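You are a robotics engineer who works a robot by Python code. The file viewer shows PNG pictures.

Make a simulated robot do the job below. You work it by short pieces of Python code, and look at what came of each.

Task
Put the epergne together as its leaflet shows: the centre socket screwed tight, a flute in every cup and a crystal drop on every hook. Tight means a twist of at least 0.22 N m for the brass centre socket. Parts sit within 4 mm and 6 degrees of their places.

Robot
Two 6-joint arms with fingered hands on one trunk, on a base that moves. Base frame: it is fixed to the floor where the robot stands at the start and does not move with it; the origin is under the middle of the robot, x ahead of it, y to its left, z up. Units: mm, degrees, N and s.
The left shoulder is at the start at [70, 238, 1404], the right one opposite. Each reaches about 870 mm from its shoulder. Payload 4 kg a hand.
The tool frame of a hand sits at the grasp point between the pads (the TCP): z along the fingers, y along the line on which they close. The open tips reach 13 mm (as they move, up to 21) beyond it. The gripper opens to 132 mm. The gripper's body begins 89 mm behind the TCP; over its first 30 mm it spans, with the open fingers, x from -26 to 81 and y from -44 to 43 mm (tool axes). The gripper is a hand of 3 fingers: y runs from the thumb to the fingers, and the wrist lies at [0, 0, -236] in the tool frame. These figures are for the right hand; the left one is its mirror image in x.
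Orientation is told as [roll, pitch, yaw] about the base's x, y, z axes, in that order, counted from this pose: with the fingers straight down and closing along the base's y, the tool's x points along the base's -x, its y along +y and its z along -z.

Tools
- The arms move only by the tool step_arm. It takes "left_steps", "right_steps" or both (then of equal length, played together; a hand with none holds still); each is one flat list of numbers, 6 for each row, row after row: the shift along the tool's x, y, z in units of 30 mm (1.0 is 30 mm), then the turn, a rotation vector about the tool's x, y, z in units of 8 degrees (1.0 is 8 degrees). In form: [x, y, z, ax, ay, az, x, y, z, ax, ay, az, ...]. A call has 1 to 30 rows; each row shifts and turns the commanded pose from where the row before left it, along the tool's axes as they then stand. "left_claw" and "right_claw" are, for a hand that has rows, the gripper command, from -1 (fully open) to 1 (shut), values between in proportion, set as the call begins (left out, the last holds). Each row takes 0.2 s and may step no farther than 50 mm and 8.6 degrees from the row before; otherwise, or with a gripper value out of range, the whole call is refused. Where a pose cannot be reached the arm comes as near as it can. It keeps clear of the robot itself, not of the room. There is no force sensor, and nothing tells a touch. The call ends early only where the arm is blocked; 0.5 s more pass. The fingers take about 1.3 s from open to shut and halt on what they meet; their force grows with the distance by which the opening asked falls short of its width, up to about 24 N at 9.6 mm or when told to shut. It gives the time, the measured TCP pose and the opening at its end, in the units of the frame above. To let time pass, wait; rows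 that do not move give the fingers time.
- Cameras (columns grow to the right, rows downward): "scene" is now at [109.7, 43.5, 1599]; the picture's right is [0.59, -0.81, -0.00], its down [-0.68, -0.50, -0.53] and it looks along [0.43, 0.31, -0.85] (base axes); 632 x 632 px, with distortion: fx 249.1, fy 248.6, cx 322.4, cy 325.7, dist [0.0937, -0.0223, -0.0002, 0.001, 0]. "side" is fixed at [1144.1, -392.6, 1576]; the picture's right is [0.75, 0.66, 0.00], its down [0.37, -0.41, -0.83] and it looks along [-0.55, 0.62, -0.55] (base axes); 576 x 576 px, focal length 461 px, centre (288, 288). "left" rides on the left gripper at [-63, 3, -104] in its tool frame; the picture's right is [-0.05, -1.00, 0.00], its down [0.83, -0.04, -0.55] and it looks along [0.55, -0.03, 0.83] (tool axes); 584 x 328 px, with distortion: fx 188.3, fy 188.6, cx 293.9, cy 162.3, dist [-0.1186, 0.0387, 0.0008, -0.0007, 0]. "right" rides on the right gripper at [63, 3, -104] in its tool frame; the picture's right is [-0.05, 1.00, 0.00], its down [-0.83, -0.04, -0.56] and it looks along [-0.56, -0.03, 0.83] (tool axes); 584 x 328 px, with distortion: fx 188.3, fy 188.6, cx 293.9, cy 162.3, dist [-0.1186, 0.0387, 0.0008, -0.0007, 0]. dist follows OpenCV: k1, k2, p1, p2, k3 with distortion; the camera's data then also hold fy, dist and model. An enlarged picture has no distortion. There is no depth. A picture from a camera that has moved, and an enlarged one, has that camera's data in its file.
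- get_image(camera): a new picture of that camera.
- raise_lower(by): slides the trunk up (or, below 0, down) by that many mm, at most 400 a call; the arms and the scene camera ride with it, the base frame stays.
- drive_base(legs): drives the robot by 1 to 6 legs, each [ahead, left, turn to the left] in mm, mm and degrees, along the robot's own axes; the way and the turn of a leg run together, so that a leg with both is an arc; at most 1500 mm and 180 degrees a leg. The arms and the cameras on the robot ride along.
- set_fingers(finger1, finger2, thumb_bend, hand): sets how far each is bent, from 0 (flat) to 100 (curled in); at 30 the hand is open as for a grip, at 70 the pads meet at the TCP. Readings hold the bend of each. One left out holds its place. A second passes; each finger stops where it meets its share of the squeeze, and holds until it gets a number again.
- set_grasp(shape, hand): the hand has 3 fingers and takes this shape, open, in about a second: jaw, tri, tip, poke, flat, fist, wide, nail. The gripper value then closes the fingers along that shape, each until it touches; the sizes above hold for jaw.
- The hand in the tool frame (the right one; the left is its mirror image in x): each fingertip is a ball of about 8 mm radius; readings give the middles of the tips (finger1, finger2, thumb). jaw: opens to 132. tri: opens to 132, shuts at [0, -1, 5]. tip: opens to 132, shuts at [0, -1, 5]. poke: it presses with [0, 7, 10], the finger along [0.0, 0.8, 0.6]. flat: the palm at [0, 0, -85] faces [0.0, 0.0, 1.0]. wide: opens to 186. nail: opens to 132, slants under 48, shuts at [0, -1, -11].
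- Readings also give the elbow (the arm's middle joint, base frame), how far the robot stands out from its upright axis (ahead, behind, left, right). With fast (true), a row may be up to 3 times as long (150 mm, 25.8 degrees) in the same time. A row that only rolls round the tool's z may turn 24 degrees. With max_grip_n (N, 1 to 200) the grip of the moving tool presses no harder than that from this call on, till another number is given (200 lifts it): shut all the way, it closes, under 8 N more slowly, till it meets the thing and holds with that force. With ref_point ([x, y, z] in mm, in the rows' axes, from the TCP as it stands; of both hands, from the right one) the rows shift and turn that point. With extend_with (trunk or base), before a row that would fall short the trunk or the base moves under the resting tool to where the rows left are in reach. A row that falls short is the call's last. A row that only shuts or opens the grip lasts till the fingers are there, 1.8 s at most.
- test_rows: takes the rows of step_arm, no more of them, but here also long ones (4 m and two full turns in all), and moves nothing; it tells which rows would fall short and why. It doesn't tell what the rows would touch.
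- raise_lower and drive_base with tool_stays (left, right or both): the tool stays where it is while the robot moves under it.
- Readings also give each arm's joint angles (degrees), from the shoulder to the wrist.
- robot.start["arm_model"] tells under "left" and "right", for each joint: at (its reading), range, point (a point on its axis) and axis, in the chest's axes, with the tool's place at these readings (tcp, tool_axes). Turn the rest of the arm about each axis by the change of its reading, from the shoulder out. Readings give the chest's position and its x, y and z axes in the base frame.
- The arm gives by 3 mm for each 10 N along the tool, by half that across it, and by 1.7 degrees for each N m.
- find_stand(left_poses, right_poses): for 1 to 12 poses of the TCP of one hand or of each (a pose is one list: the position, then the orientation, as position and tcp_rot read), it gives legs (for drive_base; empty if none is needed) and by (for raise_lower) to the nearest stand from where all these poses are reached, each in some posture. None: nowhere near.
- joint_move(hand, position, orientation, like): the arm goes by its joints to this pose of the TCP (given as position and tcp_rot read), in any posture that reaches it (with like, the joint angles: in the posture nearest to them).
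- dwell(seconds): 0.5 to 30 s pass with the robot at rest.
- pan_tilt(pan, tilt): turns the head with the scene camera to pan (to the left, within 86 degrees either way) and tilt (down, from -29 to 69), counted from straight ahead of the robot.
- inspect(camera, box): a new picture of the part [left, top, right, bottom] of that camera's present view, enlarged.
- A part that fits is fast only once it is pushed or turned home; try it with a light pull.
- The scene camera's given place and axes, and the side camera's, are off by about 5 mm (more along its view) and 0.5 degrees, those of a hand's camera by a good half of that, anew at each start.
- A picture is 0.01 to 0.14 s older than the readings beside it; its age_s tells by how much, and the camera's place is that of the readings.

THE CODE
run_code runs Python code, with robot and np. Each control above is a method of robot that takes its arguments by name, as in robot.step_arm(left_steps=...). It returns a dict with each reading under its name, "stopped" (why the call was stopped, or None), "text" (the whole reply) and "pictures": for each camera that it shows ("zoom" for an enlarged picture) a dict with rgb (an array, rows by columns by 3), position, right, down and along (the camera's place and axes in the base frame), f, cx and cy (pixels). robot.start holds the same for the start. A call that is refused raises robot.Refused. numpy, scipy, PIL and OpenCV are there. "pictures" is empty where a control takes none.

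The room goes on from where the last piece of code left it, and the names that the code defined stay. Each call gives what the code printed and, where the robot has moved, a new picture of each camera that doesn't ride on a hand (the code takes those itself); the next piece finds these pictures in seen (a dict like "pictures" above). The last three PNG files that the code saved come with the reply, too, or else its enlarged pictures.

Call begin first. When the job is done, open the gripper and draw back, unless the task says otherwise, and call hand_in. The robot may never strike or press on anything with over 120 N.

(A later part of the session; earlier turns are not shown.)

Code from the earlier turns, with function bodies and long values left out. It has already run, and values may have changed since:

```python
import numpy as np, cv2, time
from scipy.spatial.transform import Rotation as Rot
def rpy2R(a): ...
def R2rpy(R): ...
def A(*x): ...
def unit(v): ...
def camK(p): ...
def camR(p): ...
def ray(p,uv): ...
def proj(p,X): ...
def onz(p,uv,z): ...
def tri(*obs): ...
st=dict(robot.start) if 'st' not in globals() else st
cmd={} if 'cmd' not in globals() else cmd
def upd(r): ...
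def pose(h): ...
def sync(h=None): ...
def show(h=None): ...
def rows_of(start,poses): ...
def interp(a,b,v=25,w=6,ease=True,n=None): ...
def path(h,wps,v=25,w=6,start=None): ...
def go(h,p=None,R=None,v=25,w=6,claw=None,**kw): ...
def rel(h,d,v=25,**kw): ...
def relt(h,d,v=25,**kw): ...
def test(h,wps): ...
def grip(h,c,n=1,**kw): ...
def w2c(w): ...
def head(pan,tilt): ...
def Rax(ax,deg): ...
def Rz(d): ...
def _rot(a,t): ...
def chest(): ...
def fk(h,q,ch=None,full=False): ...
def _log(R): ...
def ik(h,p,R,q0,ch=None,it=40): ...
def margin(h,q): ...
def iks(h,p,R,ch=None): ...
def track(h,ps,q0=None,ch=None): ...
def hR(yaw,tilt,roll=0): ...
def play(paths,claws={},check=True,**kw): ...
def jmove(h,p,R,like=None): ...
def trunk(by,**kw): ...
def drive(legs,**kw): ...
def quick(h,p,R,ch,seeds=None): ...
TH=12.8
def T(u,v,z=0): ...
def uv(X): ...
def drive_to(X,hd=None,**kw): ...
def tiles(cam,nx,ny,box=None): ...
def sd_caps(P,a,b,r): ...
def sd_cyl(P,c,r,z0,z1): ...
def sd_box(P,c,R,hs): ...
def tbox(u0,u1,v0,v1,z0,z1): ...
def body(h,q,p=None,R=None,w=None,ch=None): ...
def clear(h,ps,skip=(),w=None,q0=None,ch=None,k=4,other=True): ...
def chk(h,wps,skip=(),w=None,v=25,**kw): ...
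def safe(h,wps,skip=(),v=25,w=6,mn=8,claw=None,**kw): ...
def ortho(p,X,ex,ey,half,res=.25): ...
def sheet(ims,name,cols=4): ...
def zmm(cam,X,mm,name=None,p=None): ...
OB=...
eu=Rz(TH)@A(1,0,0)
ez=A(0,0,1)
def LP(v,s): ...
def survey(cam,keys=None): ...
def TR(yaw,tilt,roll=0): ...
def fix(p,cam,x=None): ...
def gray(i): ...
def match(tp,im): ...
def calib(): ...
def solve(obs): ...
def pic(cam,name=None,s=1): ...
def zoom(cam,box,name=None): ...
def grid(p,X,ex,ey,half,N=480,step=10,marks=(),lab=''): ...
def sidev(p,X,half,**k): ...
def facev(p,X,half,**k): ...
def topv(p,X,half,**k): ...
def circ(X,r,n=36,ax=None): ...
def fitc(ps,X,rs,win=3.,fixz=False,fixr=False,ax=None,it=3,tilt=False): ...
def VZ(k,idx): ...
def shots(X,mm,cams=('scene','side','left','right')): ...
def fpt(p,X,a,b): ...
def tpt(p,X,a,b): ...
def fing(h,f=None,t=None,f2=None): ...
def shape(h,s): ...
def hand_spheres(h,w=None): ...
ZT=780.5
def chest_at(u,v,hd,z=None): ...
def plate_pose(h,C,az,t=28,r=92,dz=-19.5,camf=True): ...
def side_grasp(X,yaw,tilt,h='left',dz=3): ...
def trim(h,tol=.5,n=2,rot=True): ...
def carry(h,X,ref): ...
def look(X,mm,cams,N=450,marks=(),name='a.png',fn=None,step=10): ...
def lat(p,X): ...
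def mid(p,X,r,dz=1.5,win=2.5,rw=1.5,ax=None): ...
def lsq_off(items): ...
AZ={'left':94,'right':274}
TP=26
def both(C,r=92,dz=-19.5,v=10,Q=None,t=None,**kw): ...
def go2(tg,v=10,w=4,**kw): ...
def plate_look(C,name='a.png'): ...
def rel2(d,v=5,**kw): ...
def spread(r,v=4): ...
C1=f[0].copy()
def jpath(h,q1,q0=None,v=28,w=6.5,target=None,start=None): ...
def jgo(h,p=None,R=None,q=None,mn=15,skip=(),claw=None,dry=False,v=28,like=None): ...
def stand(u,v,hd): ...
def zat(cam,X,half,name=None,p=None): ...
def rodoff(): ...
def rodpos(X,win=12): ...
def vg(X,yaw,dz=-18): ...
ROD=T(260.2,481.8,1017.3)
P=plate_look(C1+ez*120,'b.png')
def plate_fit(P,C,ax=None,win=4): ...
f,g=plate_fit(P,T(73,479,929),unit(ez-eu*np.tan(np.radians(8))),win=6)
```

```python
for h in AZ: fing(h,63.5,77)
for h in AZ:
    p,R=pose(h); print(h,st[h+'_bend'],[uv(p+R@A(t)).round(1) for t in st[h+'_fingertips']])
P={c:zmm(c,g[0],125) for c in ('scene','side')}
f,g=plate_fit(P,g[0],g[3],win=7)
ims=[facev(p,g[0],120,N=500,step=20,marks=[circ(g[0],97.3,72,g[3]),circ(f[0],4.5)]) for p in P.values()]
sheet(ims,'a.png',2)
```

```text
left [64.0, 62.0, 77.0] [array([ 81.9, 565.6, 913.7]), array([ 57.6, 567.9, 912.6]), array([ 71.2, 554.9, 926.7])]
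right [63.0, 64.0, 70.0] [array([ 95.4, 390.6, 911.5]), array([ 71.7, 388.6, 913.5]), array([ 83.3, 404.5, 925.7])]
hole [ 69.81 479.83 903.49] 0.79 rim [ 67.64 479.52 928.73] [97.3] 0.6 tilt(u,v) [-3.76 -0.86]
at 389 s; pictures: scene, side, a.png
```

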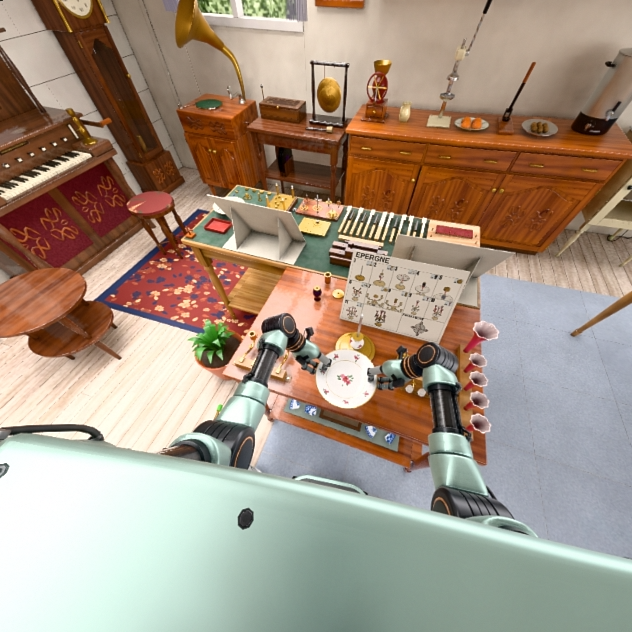

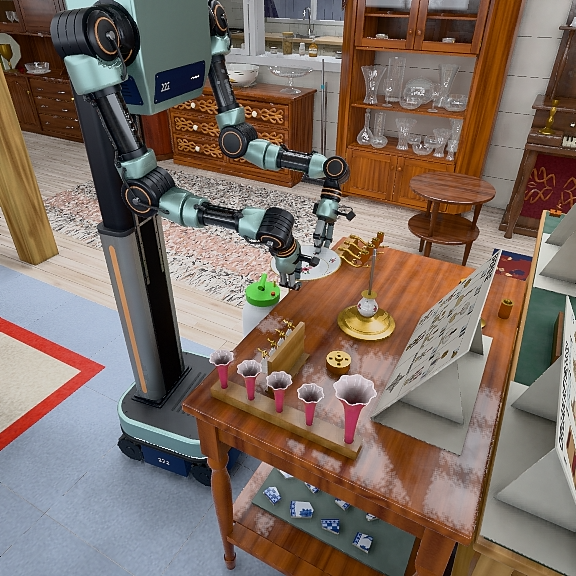

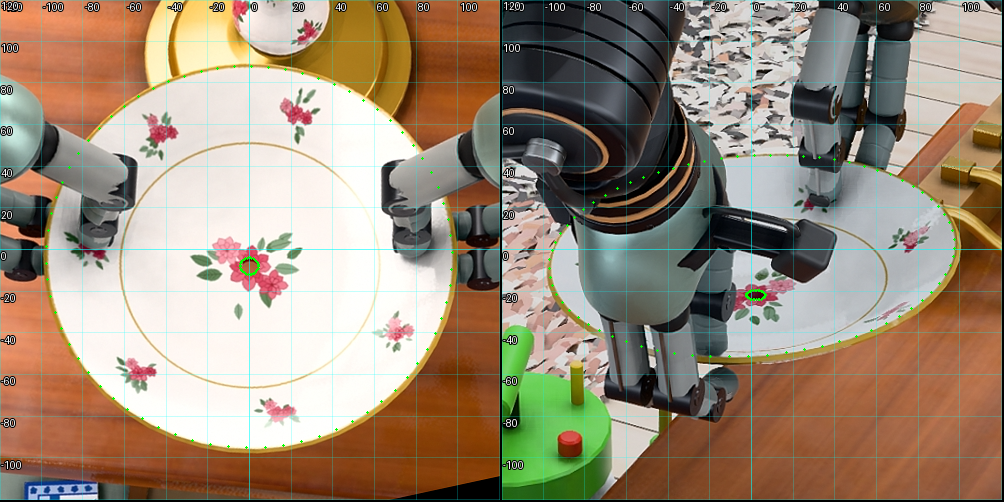

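```python
def rigid(Cfrom,Cto,Q=np.eye(3),v=6,**kw): return go2({h:(np.array(Cto)+Q@(cmd[h][0]-Cfrom),Q@cmd[h][1]) for h in AZ},v,w=2,**kw)
def align(a,b):
    a=unit(a); b=unit(b); c=np.cross(a,b); s=np.linalg.norm(c)
    return np.eye(3) if s<1e-9 else Rot.from_rotvec(c/s*np.arctan2(s,a@b)).as_matrix()
Cc=g[0].copy(); rigid(Cc,Cc+ez*40,align(g[3],ez),v=5); Cc=Cc+ez*40; show()
P={c:zmm(c,Cc,125) for c in ('scene','side')}
f,g=plate_fit(P,Cc,None,win=6); print(uv(Cc))
sheet([facev(p,g[0],120,N=500,step=20,marks=[circ(g[0],97.3,72,g[3]),circ(f[0],4.5)]) for p in P.values()],'a.png',2)
```

```text
left [435.7 540.7 965.6] [-34.    3.8  16.9] w 6.1 err [-0.54 -0.1   0.9 ] [-0.38 -0.13  0.15] q [14.4, -5.1, 0.0, 77.8, 29.0, -96.8, 90.6]
right [481.5 399.1 967.5] [ -32.6   -3.9 -162.8] w 11.4 err [ 2.47 -0.14  1.27] [0.16 0.14 0.41] q [9.0, -4.9, 0.0, 85.9, 28.1, -94.9, 98.4]
hole [ 70.04 480.8  941.83] 0.92 rim [ 66.97 479.82 967.25] [97.3] 0.59 tilt(u,v) [-5.65 -1.58]
[ 67.64 479.52 968.73]
at 392 s; pictures: scene, side, a.png
```

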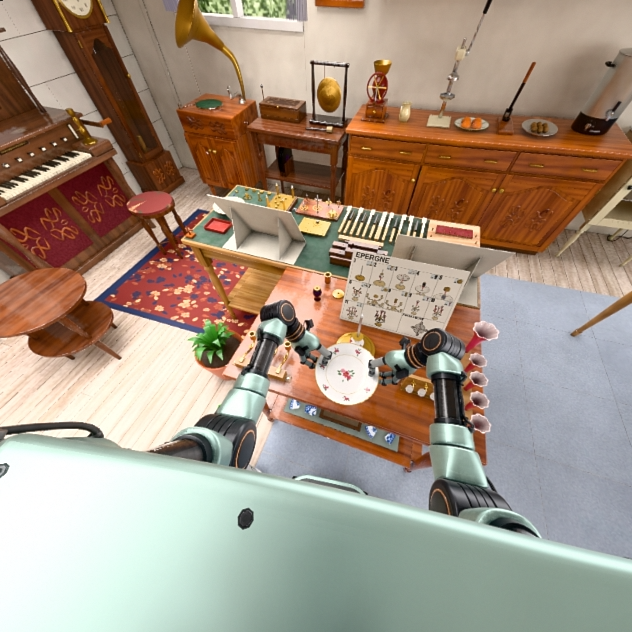

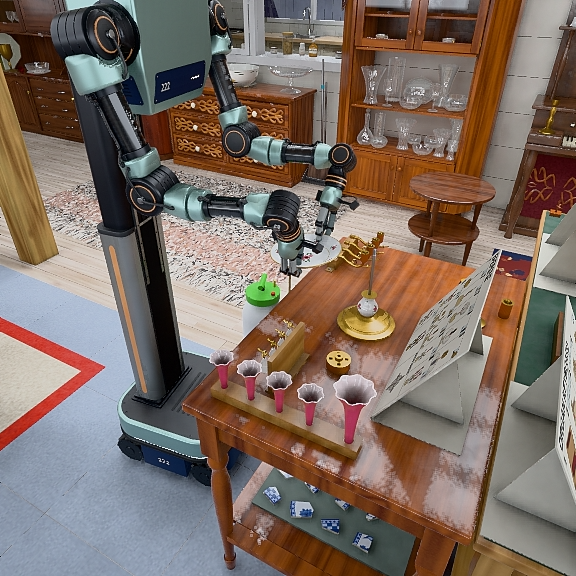

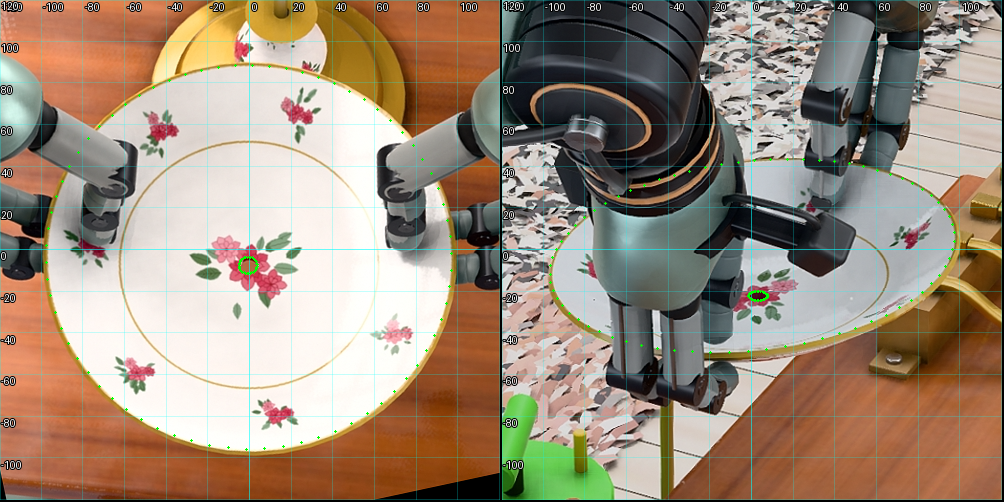

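```python
Ch=C1+ez*160   # nominal hands' centre
both(C1+eu*4+ez*25,88,-20,t=33,v=8)
both(C1+eu*4+ez*0,88,-19.5,t=33,v=3); show()
for h in AZ: fing(h,None,55)
for h in AZ:
    chk(h,[plate_pose(h,C1+eu*4,AZ[h],t=33,r=100,dz=-19.5)],w=(25,50),skip=('table',))
both(C1+eu*4,99,-19.5,t=33,v=3)
for h in AZ: fing(h,55,None); fing(h,63.5,None); print(st[h+'_bend'],st[h+'_fingertips'])
P=plate_look(C1); f,g=plate_fit(P,C1,None,win=7)
```

```text
left [438.9 540.9 808.2] [-33.5   0.2  16.8] w 7.8 err [-1.44 -0.89  1.61] [-0.54  0.05  0.  ] q [28.1, -3.7, 0.0, 26.2, 35.0, -61.2, 68.2]
right [484.1 401.9 808.4] [ -33.1   -0.1 -163. ] w 12.8 err [1.01 1.7  1.81] [0.07 0.12 0.2 ] q [17.4, -3.1, 0.0, 43.9, 34.3, -62.6, 78.5]
left q [ 30.  -3.   0.  23.  36. -60.  66.] err 0.0 margin 7.0 jump 3.3 [('armtab', (45, 'f', 0)), ('armrack', (61, 'f', 0)), ('arm0cup', (77, 'cam', 0)), ('arm0root', (79, 'palm', 0))]
right q [ 17.  -2.   0.  43.  35. -63.  78.] err 0.1 margin 7.5 jump 1.2 [('drops', (10, 'palm', 0)), ('droprack', (30, 'cam', 0)), ('dropbase', (55, 'f', 0)), ('other', (85, 'thtip-thtip', 0))]
[62.0, 61.0, 55.0] [[-12.2, 21.5, 7.6], [12.2, 22.7, 6.0], [0.2, -34.6, 4.2]]
[61.0, 60.0, 55.0] [[11.7, 23.0, 4.2], [-11.6, 24.3, 5.9], [-0.1, -34.3, 3.2]]
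hole [ 71.24 481.21 784.96] 0.69 rim [ 70.91 481.34 811.02] [97.3] 0.64 tilt(u,v) [0.3  0.05]
at 407 s; pictures: scene, side, a.png
```

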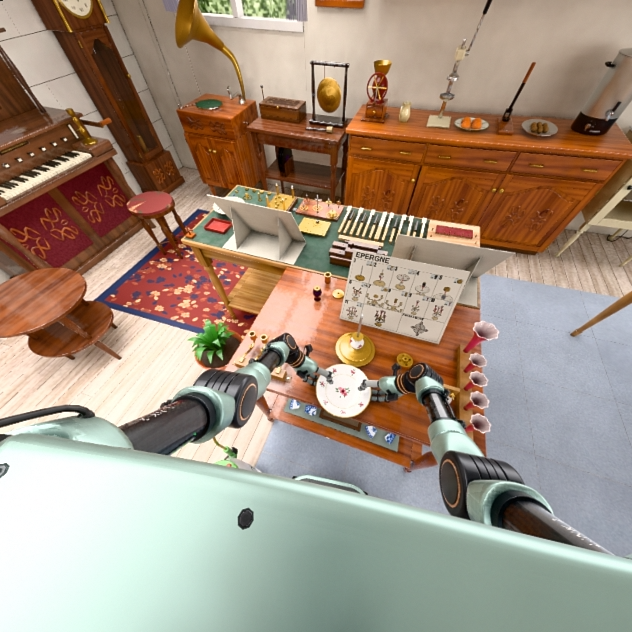

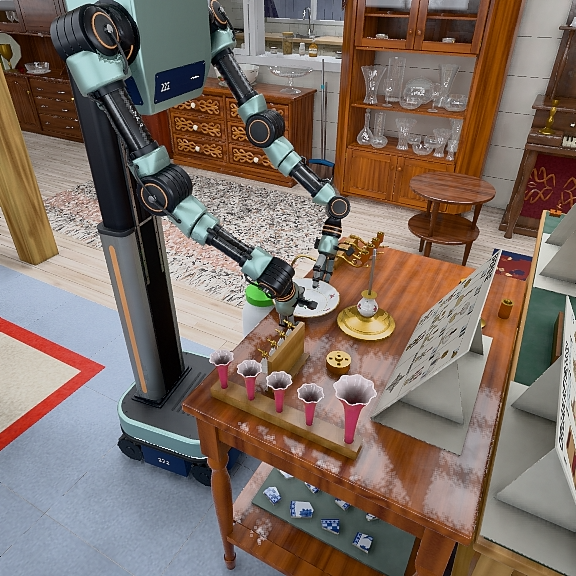

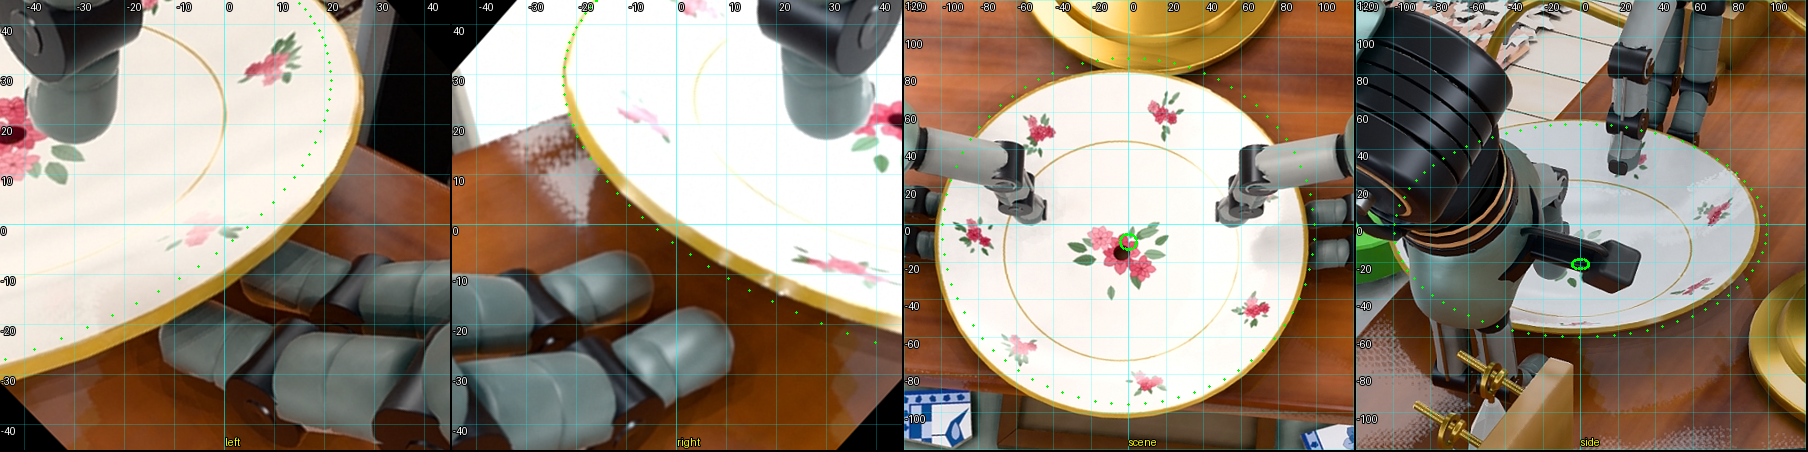

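```python
C1=T(71.1,481.3,811)
both(C1,113,-17,t=26,v=3); rel2([0,0,150],v=15)
OB['plate']=('cyl',C1,100,800,812)
AZ={'left':84,'right':264}
def cradle(h,C,r=88,dz=-20,out=0,tau=52,az=None):
    az=AZ[h] if az is None else az; e=Rz(TH+az)@A(1,0,0); s=1 if h=='left' else -1
    R=hR(TH+az+180,tau,0 if h=='left' else 180)
    fl=A(s*12,48,5.5); th=A(0,-49,4); d=R@(fl-th); tn=np.cross(ez,e); tn*=np.sign(tn@d)
    R=align(d,tn)@R; half=np.linalg.norm(d)/2
    return np.array(C)+e*(np.sqrt(r*r-half*half)+out)+ez*dz-R@((fl+th)/2),R
for h in AZ:
    p,R=cradle(h,C1); S_,n_=hand_spheres(h,80); Q=S_[:,:3]@R.T+p-C1
    print(h,R2rpy(R)); print([(n,round(np.hypot(*q[:2])),round(q[2]+811)) for q,n,s in zip(Q,n_,S_) if n[0] in 'ft' and s[2]>-20])
    p,R=cradle(h,C1,out=28); jgo(h,p+ez*120,R,dry=True)
    q=iks(h,p,R); q=[x for x in q if x[5]<0][0]; print(q,clear(h,[(p,R)],skip=('plate',),w=(132,80),q0=q,other=False,k=5))
    for C,ch in [(T(260,482,1060),chest_at(-275,410,8)),(T(260,482,909),chest_at(-275,410,8)),(T(71,481,1060),None)]:
        p,R=cradle(h,C); qq,e=ik(h,p,R,q,ch); print('  ',qq.round(),round(e,1),clear(h,[(p,R)],skip=('plate',),w=(132,80),q0=qq,ch=ch,other=False,k=2))
```

```text
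left [  9.8  -51.4  -94.55]
[('f', 106, 804), ('f', 100, 800), ('f', 94, 795), ('ftip', 88, 791), ('f', 92, 823), ('f', 86, 818), ('f', 81, 814), ('ftip', 75, 810), ('th', 102, 803), ('th', 98, 799), ('th', 93, 795), ('thtip', 88, 791)]
left [ 30.   4.   0.  36.  53. -88. -37.] [ 81.37 582.   918.66] (np.float64(0.1), np.float64(4.4), np.float64(6.6)) [('plate', (81, 'ftip', 13)), ('table', (112, 'ftip', 12)), ('arm0cup', (113, 'f', 10)), ('other', (119, 'th-th', 0))]
Traceback (most recent call last):
  File "code74", line 16, in <module>
    q=iks(h,p,R); q=[x for x in q if x[5]<0][0]; print(q,clear(h,[(p,R)],skip=('plate',),w=(132,80),q0=q,other=False,k=5))
                    ~~~~~~~~~~~~~~~~~~~~~~~~^^^
IndexError: list index out of range
at 413 s; pictures: scene, side
```

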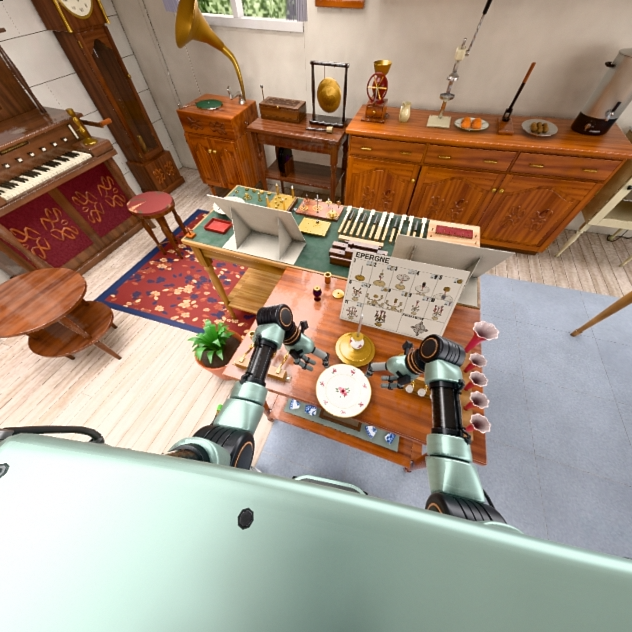

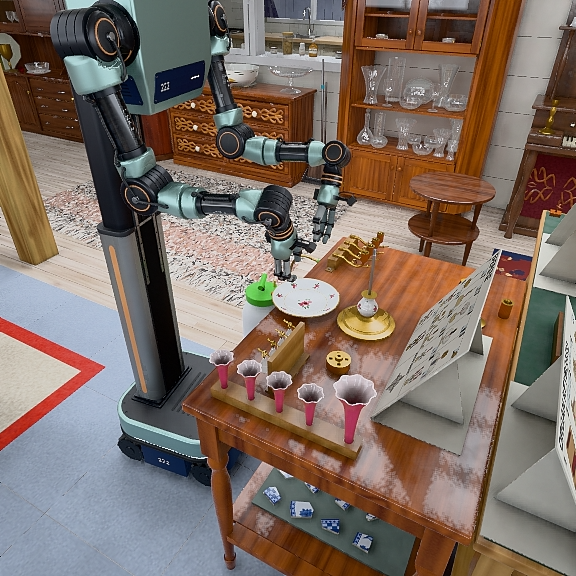

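```python
for az in (86,92):
  for (u_,v_,hd,zc) in [(-275,425,5,1440),(-275,425,5,1380)]:
    ch=chest_at(u_,v_,hd,zc); print('az',az,'stand',u_,v_,hd,zc)
    for h in AZ:
        q=A(20,5,0,60,50,-85,-30); out=[]
        for C,o in [(C1,28),(C1,0),(T(71,481,1060),0),(T(260,482,1060),0),(T(260,482,909),0),(T(260,482,904),32)]:
            p,R=cradle(h,C,out=o,az=az if h=='left' else az+180); q,e=ik(h,p,R,q,ch); c=clear(h,[(p,R)],skip=('plate','table'),w=(132,80),q0=q,ch=ch,other=False,k=1)[0]
            out.append((q[[1,3,5]].round().astype(int).tolist(),round(e),c[0],c[1][0]))
        print('  ',h,out)
```

```text
az 86 stand -275 425 5 1440
   left [([8, 52, -81], 0, 'armrack', 29), ([5, 55, -80], 0, 'foot', 38), ([12, 112, -103], 0, 'rod', 116), ([4, 66, -102], 0, 'rod', 76), ([3, 2, -72], 7, 'white', 52), ([5, 2, -78], 22, 'white', 79)]
   right [([2, 72, -66], 0, 'drops', 15), ([-1, 72, -65], 0, 'drops', 20), ([-3, 126, -94], 0, 'rod', 131), ([1, 90, -92], 0, 'rod', 78), ([1, 59, -74], 0, 'white', 53), ([4, 59, -75], 0, 'droprack', 55)]
az 86 stand -275 425 5 1380
   left [([10, 72, -88], 0, 'armrack', 29), ([6, 74, -87], 0, 'foot', 38), ([14, 119, -107], 0, 'rod', 116), ([4, 75, -108], 0, 'rod', 76), ([3, 45, -91], 0, 'white', 52), ([6, 39, -91], 0, 'white', 79)]
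   right [([3, 89, -72], 0, 'drops', 15), ([-1, 89, -72], 0, 'drops', 20), ([-4, 134, -103], 0, 'rod', 131), ([1, 97, -98], 0, 'rod', 78), ([1, 74, -82], 0, 'white', 53), ([5, 74, -82], 0, 'droprack', 55)]
az 92 stand -275 425 5 1440
   left [([9, 60, -77], 0, 'armrack', 30), ([6, 61, -76], 0, 'foot', 46), ([14, 116, -97], 0, 'rod', 126), ([4, 75, -99], 0, 'rod', 76), ([3, 35, -80], 0, 'white', 52), ([6, 28, -80], 0, 'white', 79)]
   right [([3, 68, -71], 0, 'drops', -7), ([-1, 67, -70], 0, 'drops', 5), ([-2, 122, -99], 0, 'rod', 121), ([1, 83, -95], 0, 'rod', 78), ([1, 49, -77], 0, 'white', 53), ([4, 47, -78], 0, 'droprack', 56)]
az 92 stand -275 425 5 1380
   left [([11, 78, -83], 0, 'armrack', 30), ([7, 79, -83], 0, 'foot', 46), ([17, 124, -100], 0, 'rod', 126), ([5, 83, -104], 0, 'rod', 76), ([4, 57, -89], 0, 'white', 52), ([7, 53, -90], 0, 'white', 79)]
   right [([3, 85, -77], 0, 'drops', -7), ([-1, 85, -77], 0, 'drops', 5), ([-2, 130, -106], 0, 'rod', 121), ([2, 91, -101], 0, 'rod', 78), ([1, 66, -85], 0, 'white', 53), ([5, 65, -86], 0, 'droprack', 56)]
at 413 s; pictures: none, as the robot has not moved
```

```python
AZ={'left':86,'right':266}
for h in AZ:
    grip(h,w2c(80),n=4); p,R=cradle(h,C1,out=28); jgo(h,p+ez*270,R)
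print(uv(cmd['left'][0]),uv(cmd['right'][0]))
stand(-275,425,5)
def cr2(C,v=10,**k): return go2({h:cradle(h,C,**k) for h in AZ},v,w=3)
for h in AZ:
    p,R=cradle(h,C1+ez*250,out=28); safe(h,[(p,R)],mn=20)
trunk(1390-st['chest position'][2])
for h in AZ:
    upd(robot.set_fingers(hand=h,finger1=15,finger2=46,thumb_bend=46)); upd(robot.set_fingers(hand=h,finger1=15,finger2=46,thumb_bend=46)); print(st[h+'_fingertips'])
    p,R=pose(h); print([uv(p+R@A(t)).round(1) for t in st[h+'_fingertips']])
    chk(h,[cradle(h,C1,out=28,dz=-10)],w=(132,80),skip=('table',))
```

```text
[  77.85  582.3  1068.66] [  63.73  380.35 1068.66]
None [125.4, 339.5, 17.8]
stand [-275.49  424.07] 5.0
[[-12.1, 89.2, -3.5], [12.0, 48.4, 5.1], [0.2, -45.4, 3.8]]
[array([162.8, 565.8, 976.8]), array([126.1, 578.8, 948.4]), array([ 31.8, 585.2, 948.7])]
left q [  0.  10.   0.  73.  61. -88. -28.] err 0.0 margin 17.2 jump 6.2 [('plate', (4, 'thtip', 5)), ('armrack', (38, 'palm', 6)), ('arm0cup', (39, 'palm', 6)), ('arm0root', (45, 'palm', 6))]
[[12.0, 90.1, -3.6], [-11.9, 48.0, 4.6], [-0.3, -47.2, 4.8]]
[array([151.2, 383.1, 979. ]), array([111.7, 375. , 950.9]), array([ 16.1, 382.7, 950.1])]
right q [-16.   3.   0.  89.  57. -72. -15.] err 0.0 margin 12.2 jump 5.7 [('plate', (4, 'thtip', 6)), ('drops', (15, 'palm', 6)), ('flutes', (27, 'wrist', 6)), ('droprack', (42, 'f', 6))]
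at 436 s; pictures: scene, side
```

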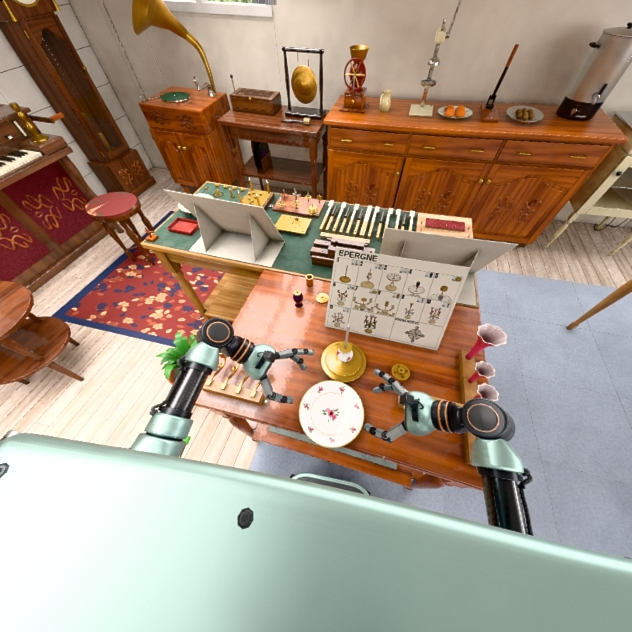

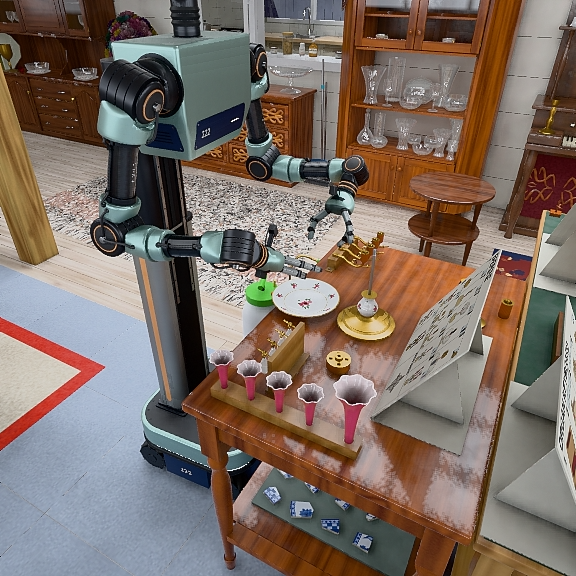

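```python
X=T(220,70,915)
PFl=[zmm('scene',X,200),zmm('side',X,200)]
sheet([topv(p,X,210,N=840,step=20) for p in PFl],'a.png',2)
```

```text
at 436 s; pictures: a.png
```

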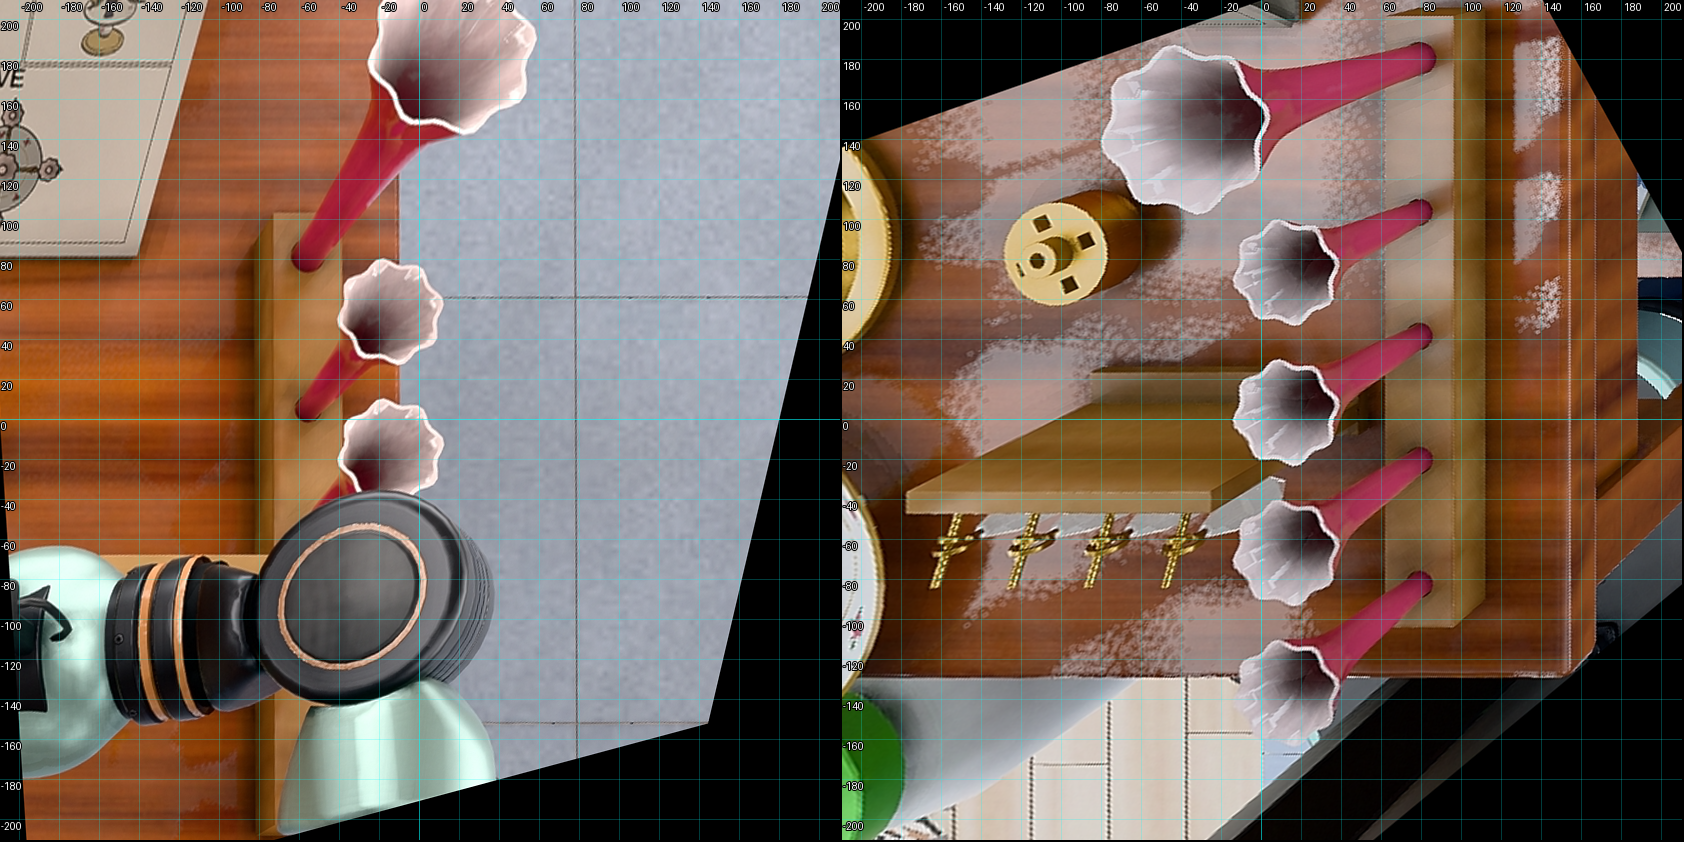

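```python
FL={}
for n,a,b in [('s4',(-14.5,53.5),(12.5,73)),('s3',(-14.5,-16.5),(12.5,3)),('big',(16.5,184.5),(-38,145)),('bighole',(-56,81),(80,180.5)),('s4hole',(-55.5,5),(79,103.5))]:
    P_,e=tri(tpt(PFl[0],X,*a),tpt(PFl[1],X,*b)); FL[n]=P_; print(n,uv(P_),e)
s4=uv(FL['s4']); du=(uv(FL['s4'])-uv(FL['s3']))[0]
OB.pop('flutes'); OB['fluterack']=tbox(55,400,50,92,ZT,806)
for i in range(4): OB[f'flute{i}']=('cyl',T(s4[0]-du*(3-i),s4[1]),27,ZT,s4[2]+2)
OB['bigflute']=('cyl',FL['big'],43,ZT,FL['big'][2]+2)
for h in AZ: chk(h,[cradle(h,C1,out=28)],w=(132,80),skip=('table',))
cr2(C1,out=28,dz=-8,v=15); trim('left',n=1); trim('right',n=1); show()
P={c:zmm(c,C1,140) for c in ('scene','side','left','right')}
sheet([facev(p,C1,135,N=600,step=20,marks=[circ(C1,99,72)]) for p in P.values() if p],'a.png',2)
```

```text
s4 [285.48  74.17 895.81] [0.12 0.12]
s3 [213.47  74.16 895.82] [0.14 0.14]
big [375.14  74.29 950.67] [0.12 0.12]
bighole [374.81  73.94 805.11] [0.03 0.03]
s4hole [285.61  74.01 806.56] [0.07 0.07]
left q [  1.  10.   0.  70.  61. -87. -30.] err 0.0 margin 17.2 jump 5.9 [('plate', (3, 'ftip', 7)), ('armrack', (29, 'palm', 7)), ('arm0cup', (34, 'palm', 7)), ('arm0root', (37, 'palm', 7))]
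right q [-16.   3.   0.  87.  58. -71. -17.] err 0.0 margin 12.1 jump 5.4 [('plate', (3, 'ftip', 7)), ('drops', (15, 'palm', 7)), ('droprack', (42, 'f', 7)), ('flute0', (51, 'wrist', 7))]
left [435.9 572.6 811. ] [  9.3 -51.5 -92.1] w 121.3 err [0.99 0.53 0.34] [-0.09  0.31  0.06] q [0.1, 10.0, 0.0, 73.4, 61.1, -88.5, -27.0]
right [467.4 372.7 810.8] [  9.7  51.5 -69.9] w 121.5 err [1.52 0.69 0.14] [0.08 0.09 0.03] q [-16.4, 2.7, 0.0, 90.0, 57.5, -72.3, -15.0]
at 440 s; pictures: scene, side, a.png
```

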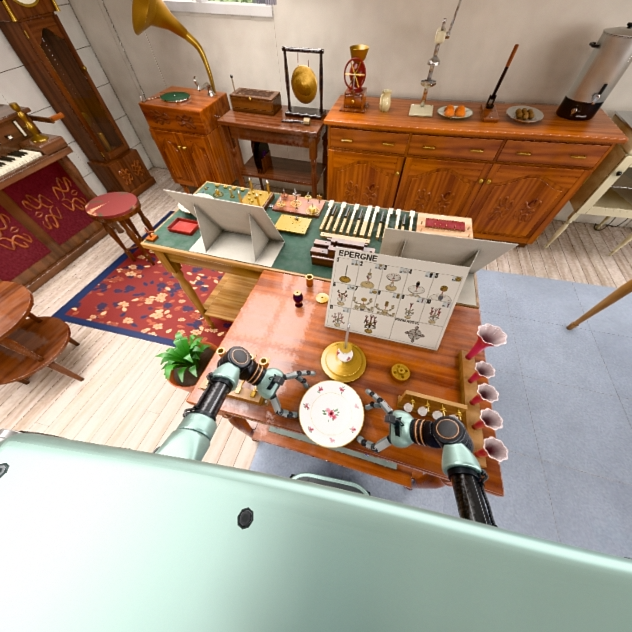

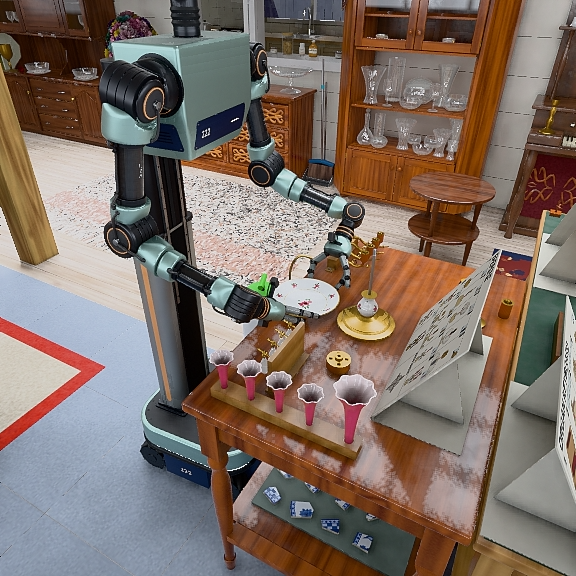

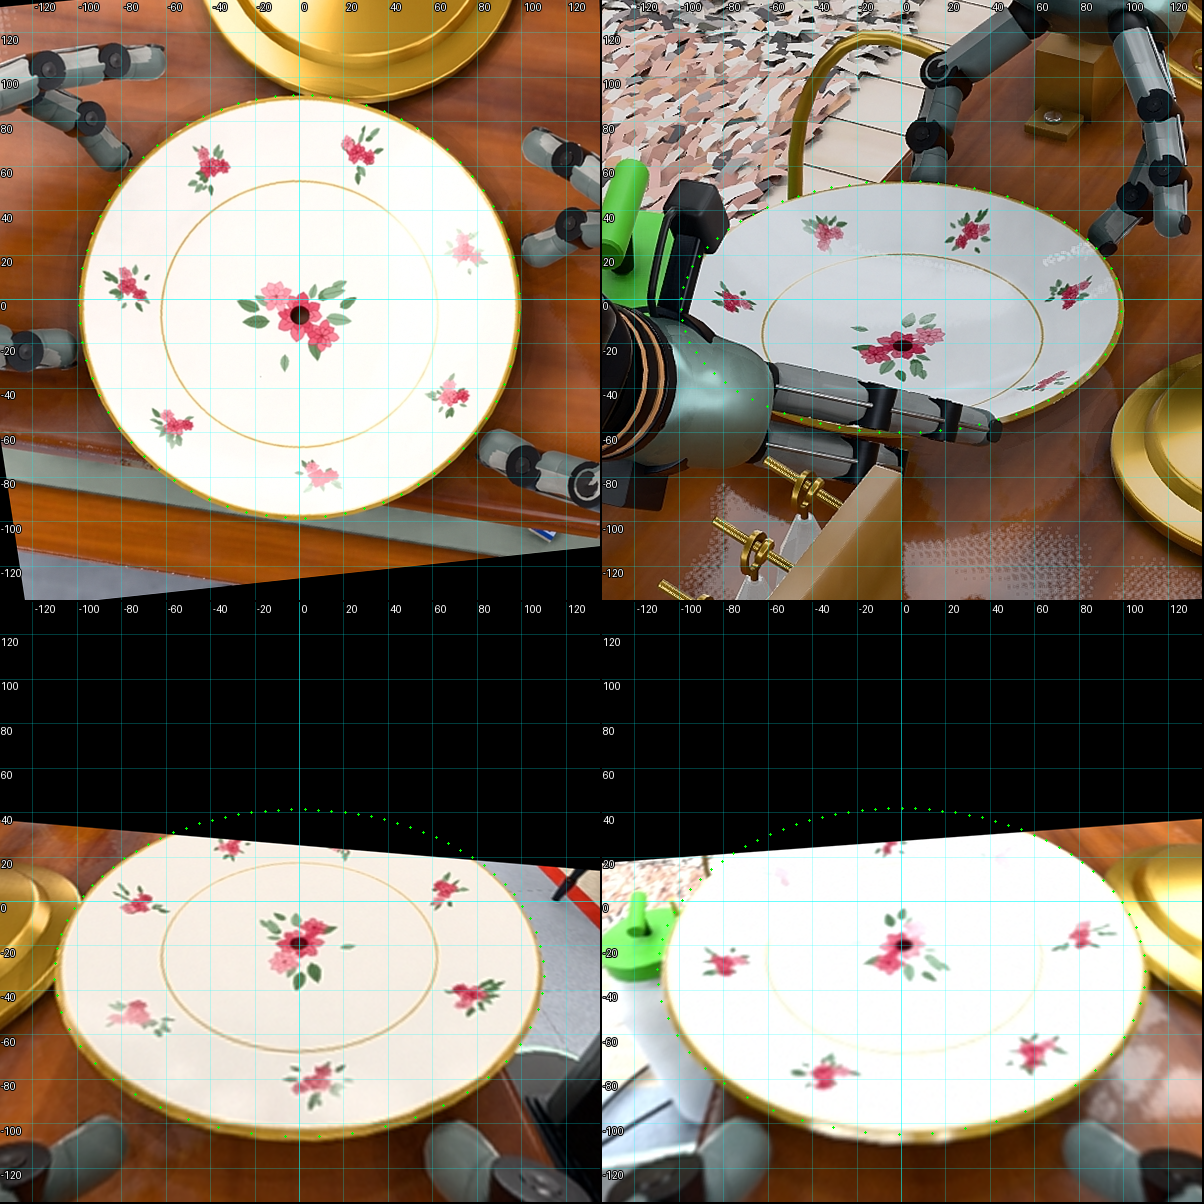

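```python
cr2(C1,out=28,dz=-19.5,v=4); cr2(C1,out=0,dz=-20,v=4); cr2(C1+ez*10,v=2); show()
def pl(C,ax=None,cams=('scene','side'),win=5):
    P={c:zmm(c,C,125) for c in cams}; f,g=plate_fit(P,C,ax,win=win)
    sheet([facev(p,g[0],125,N=560,step=20,marks=[circ(g[0],97.3,72,g[3]),circ(f[0],4.5)]) for p in P.values()],'a.png',2); return f,g
f,g=pl(C1+ez*10)
for h in AZ:
    p,R=pose(h); print(st[h+'_bend'],[uv(p+R@A(t)).round(1) for t in st[h+'_fingertips']])
```

```text
left [440.6 546.1 809.1] [  9.3 -51.4 -92.3] w 119.1 err [1.41 1.7  0.44] [ 0.01  0.31 -0.14] q [-0.9, 6.5, 0.0, 74.9, 57.8, -87.9, -26.1]
right [460.4 399.9 807.5] [  9.6  51.6 -69.9] w 118.5 err [-1.19  0.22 -1.16] [0.15 0.19 0.11] q [-15.7, -1.8, 0.0, 88.9, 53.1, -72.0, -15.2]
hole [ 71.81 482.12 796.29] 0.93 rim [ 71.96 481.94 821.96] [97.3] 0.67 tilt(u,v) [ 1.63 -0.64]
[15.0, 46.0, 44.0] [array([163.8, 539.1, 829.7]), array([125.8, 552.7, 801.5]), array([ 33.8, 559.9, 803.3])]
[15.0, 46.0, 44.0] [array([153. , 412.9, 828.4]), array([113.9, 405.1, 799.7]), array([ 20.7, 410.4, 802.3])]
at 445 s; pictures: scene, side, a.png
```

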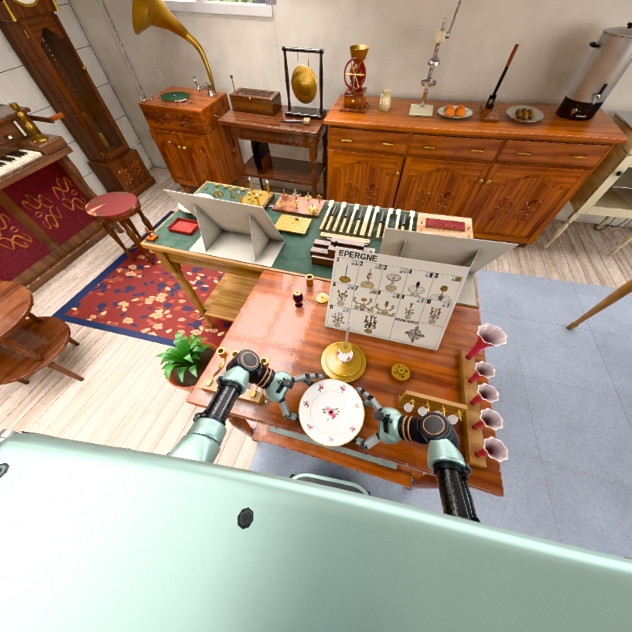

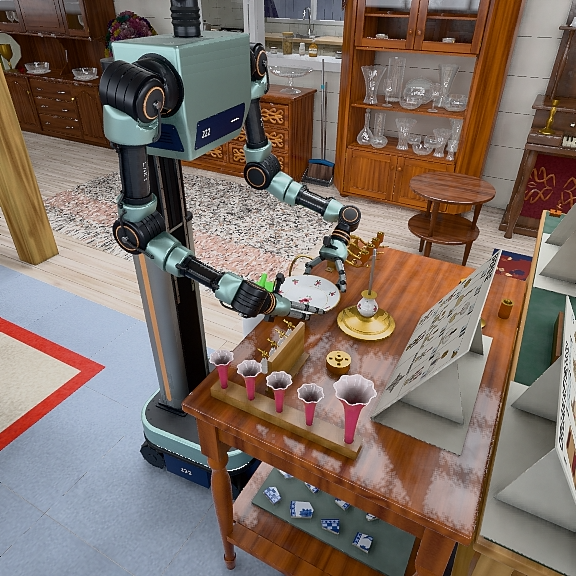

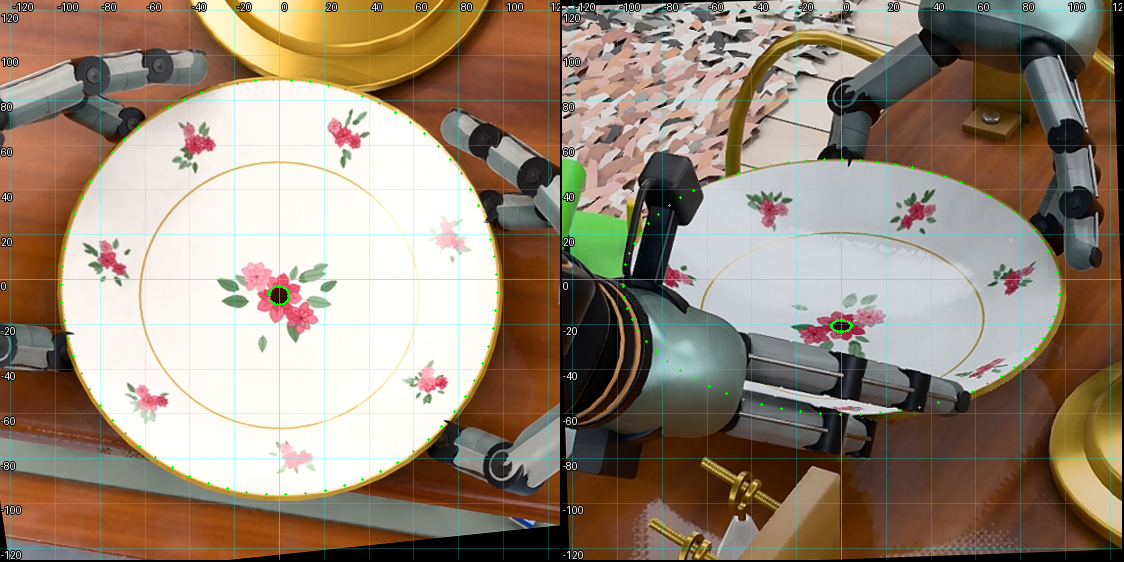

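```python
OB.pop('plate',None)
Cc=g[0].copy(); rigid(Cc,Cc+ez*110,align(unit(g[3]-eu*.005),ez),v=9); Cc=Cc+ez*110
f,g=pl(Cc); print(uv(Cc))
if np.linalg.norm(g[0]-Cc)<4:
    rigid(Cc,Cc+ez*135+eu*40,v=9); Cc=g[0]+ez*135+eu*40; show()
    f,g=pl(Cc); print(uv(Cc))
```

```text
hole [ 73.37 480.63 908.18] 0.65 rim [ 73.   480.89 933.15] [97.3] 0.65 tilt(u,v) [-0.13  0.08]
[ 71.96 481.94 931.96]
left [ 478.9  554.1 1054.1] [ 11.6 -51.7 -94.1] w 119.1 err [0.36 0.91 1.14] [-0.05  0.35 -0.14] q [6.3, 11.5, 0.0, 111.5, 69.4, -108.1, 11.8]
right [ 501.9  409.  1055.3] [ 11.8  50.6 -68.3] w 119.0 err [0.97 0.53 0.96] [ 0.03 -0.   -0.  ] q [-8.0, -3.9, 0.0, 128.4, 48.1, -102.2, 19.6]
hole [ 114.55  481.87 1041.17] 0.63 rim [ 113.25  481.84 1068.12] [97.3] 0.6 tilt(u,v) [ 0.14 -0.22]
[ 113.    480.89 1068.15]
at 452 s; pictures: scene, side, a.png
```

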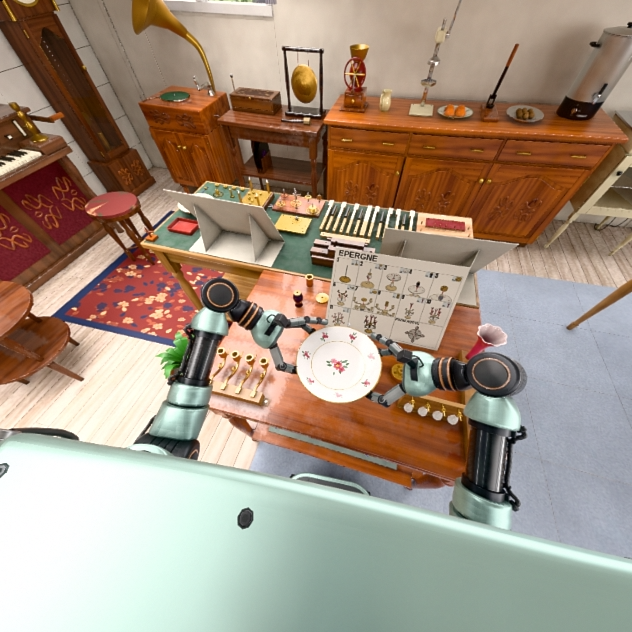

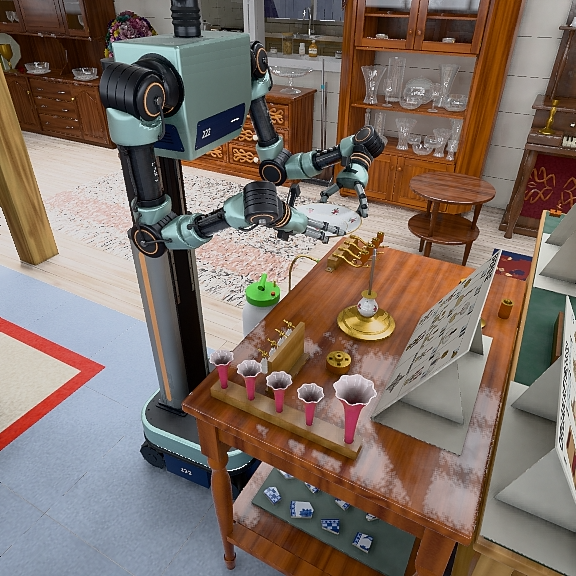

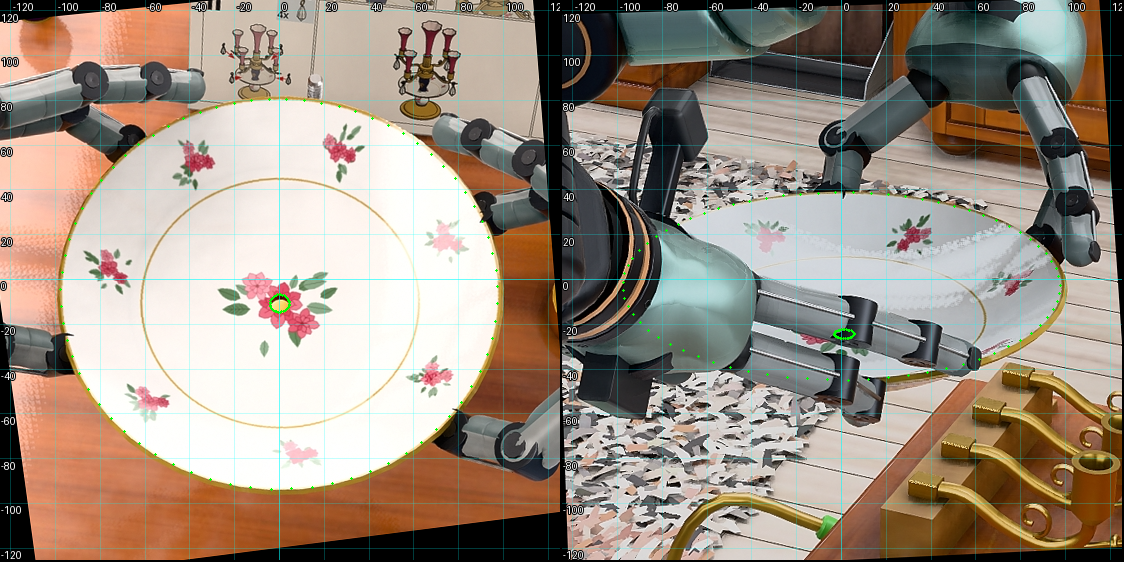

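```python
Pr={c:zmm(c,ROD-ez*10,25) for c in ('scene','side','left','right')}; Pr={c:p for c,p in Pr.items() if p}
ims=[facev(p,ROD,20,N=400,step=5,lab=c,marks=[circ(ROD,3),circ(ROD-ez*16,4)]) for c,p in Pr.items()]
Hc=g[0]-ez*25.6; d=ROD+ez*(4.5+8)-Hc; print(d)
rigid(Cc,Cc+A(d[0],d[1],-5),v=9); rel2([0,0,d[2]+5],v=3); Hc=Hc+d; show()
Ph={c:zmm(c,Hc,25) for c in ('scene','left','right','side')}
ims+=[topv(p,Hc,20,N=400,step=5,lab=c,marks=[circ(Hc,4.5)]) for c,p in Ph.items()]
sheet(ims,'a.png',4)
```

```text
[143.31  32.52 -12.72]
left [ 625.   585.7 1041.7] [ 11.5 -51.8 -94. ] w 119.2 err [ 3.15 -0.01  1.46] [-0.14  0.42 -0.12] q [31.2, 4.3, 0.0, 74.1, 58.6, -105.8, -1.7]
right [ 644.1  440.9 1041.1] [ 11.9  50.6 -68.3] w 117.1 err [-0.14 -0.09 -0.52] [ 0.05 -0.06 -0.08] q [15.8, 0.7, 0.0, 98.1, 51.4, -96.2, 16.0]
at 457 s; pictures: scene, side, a.png
```

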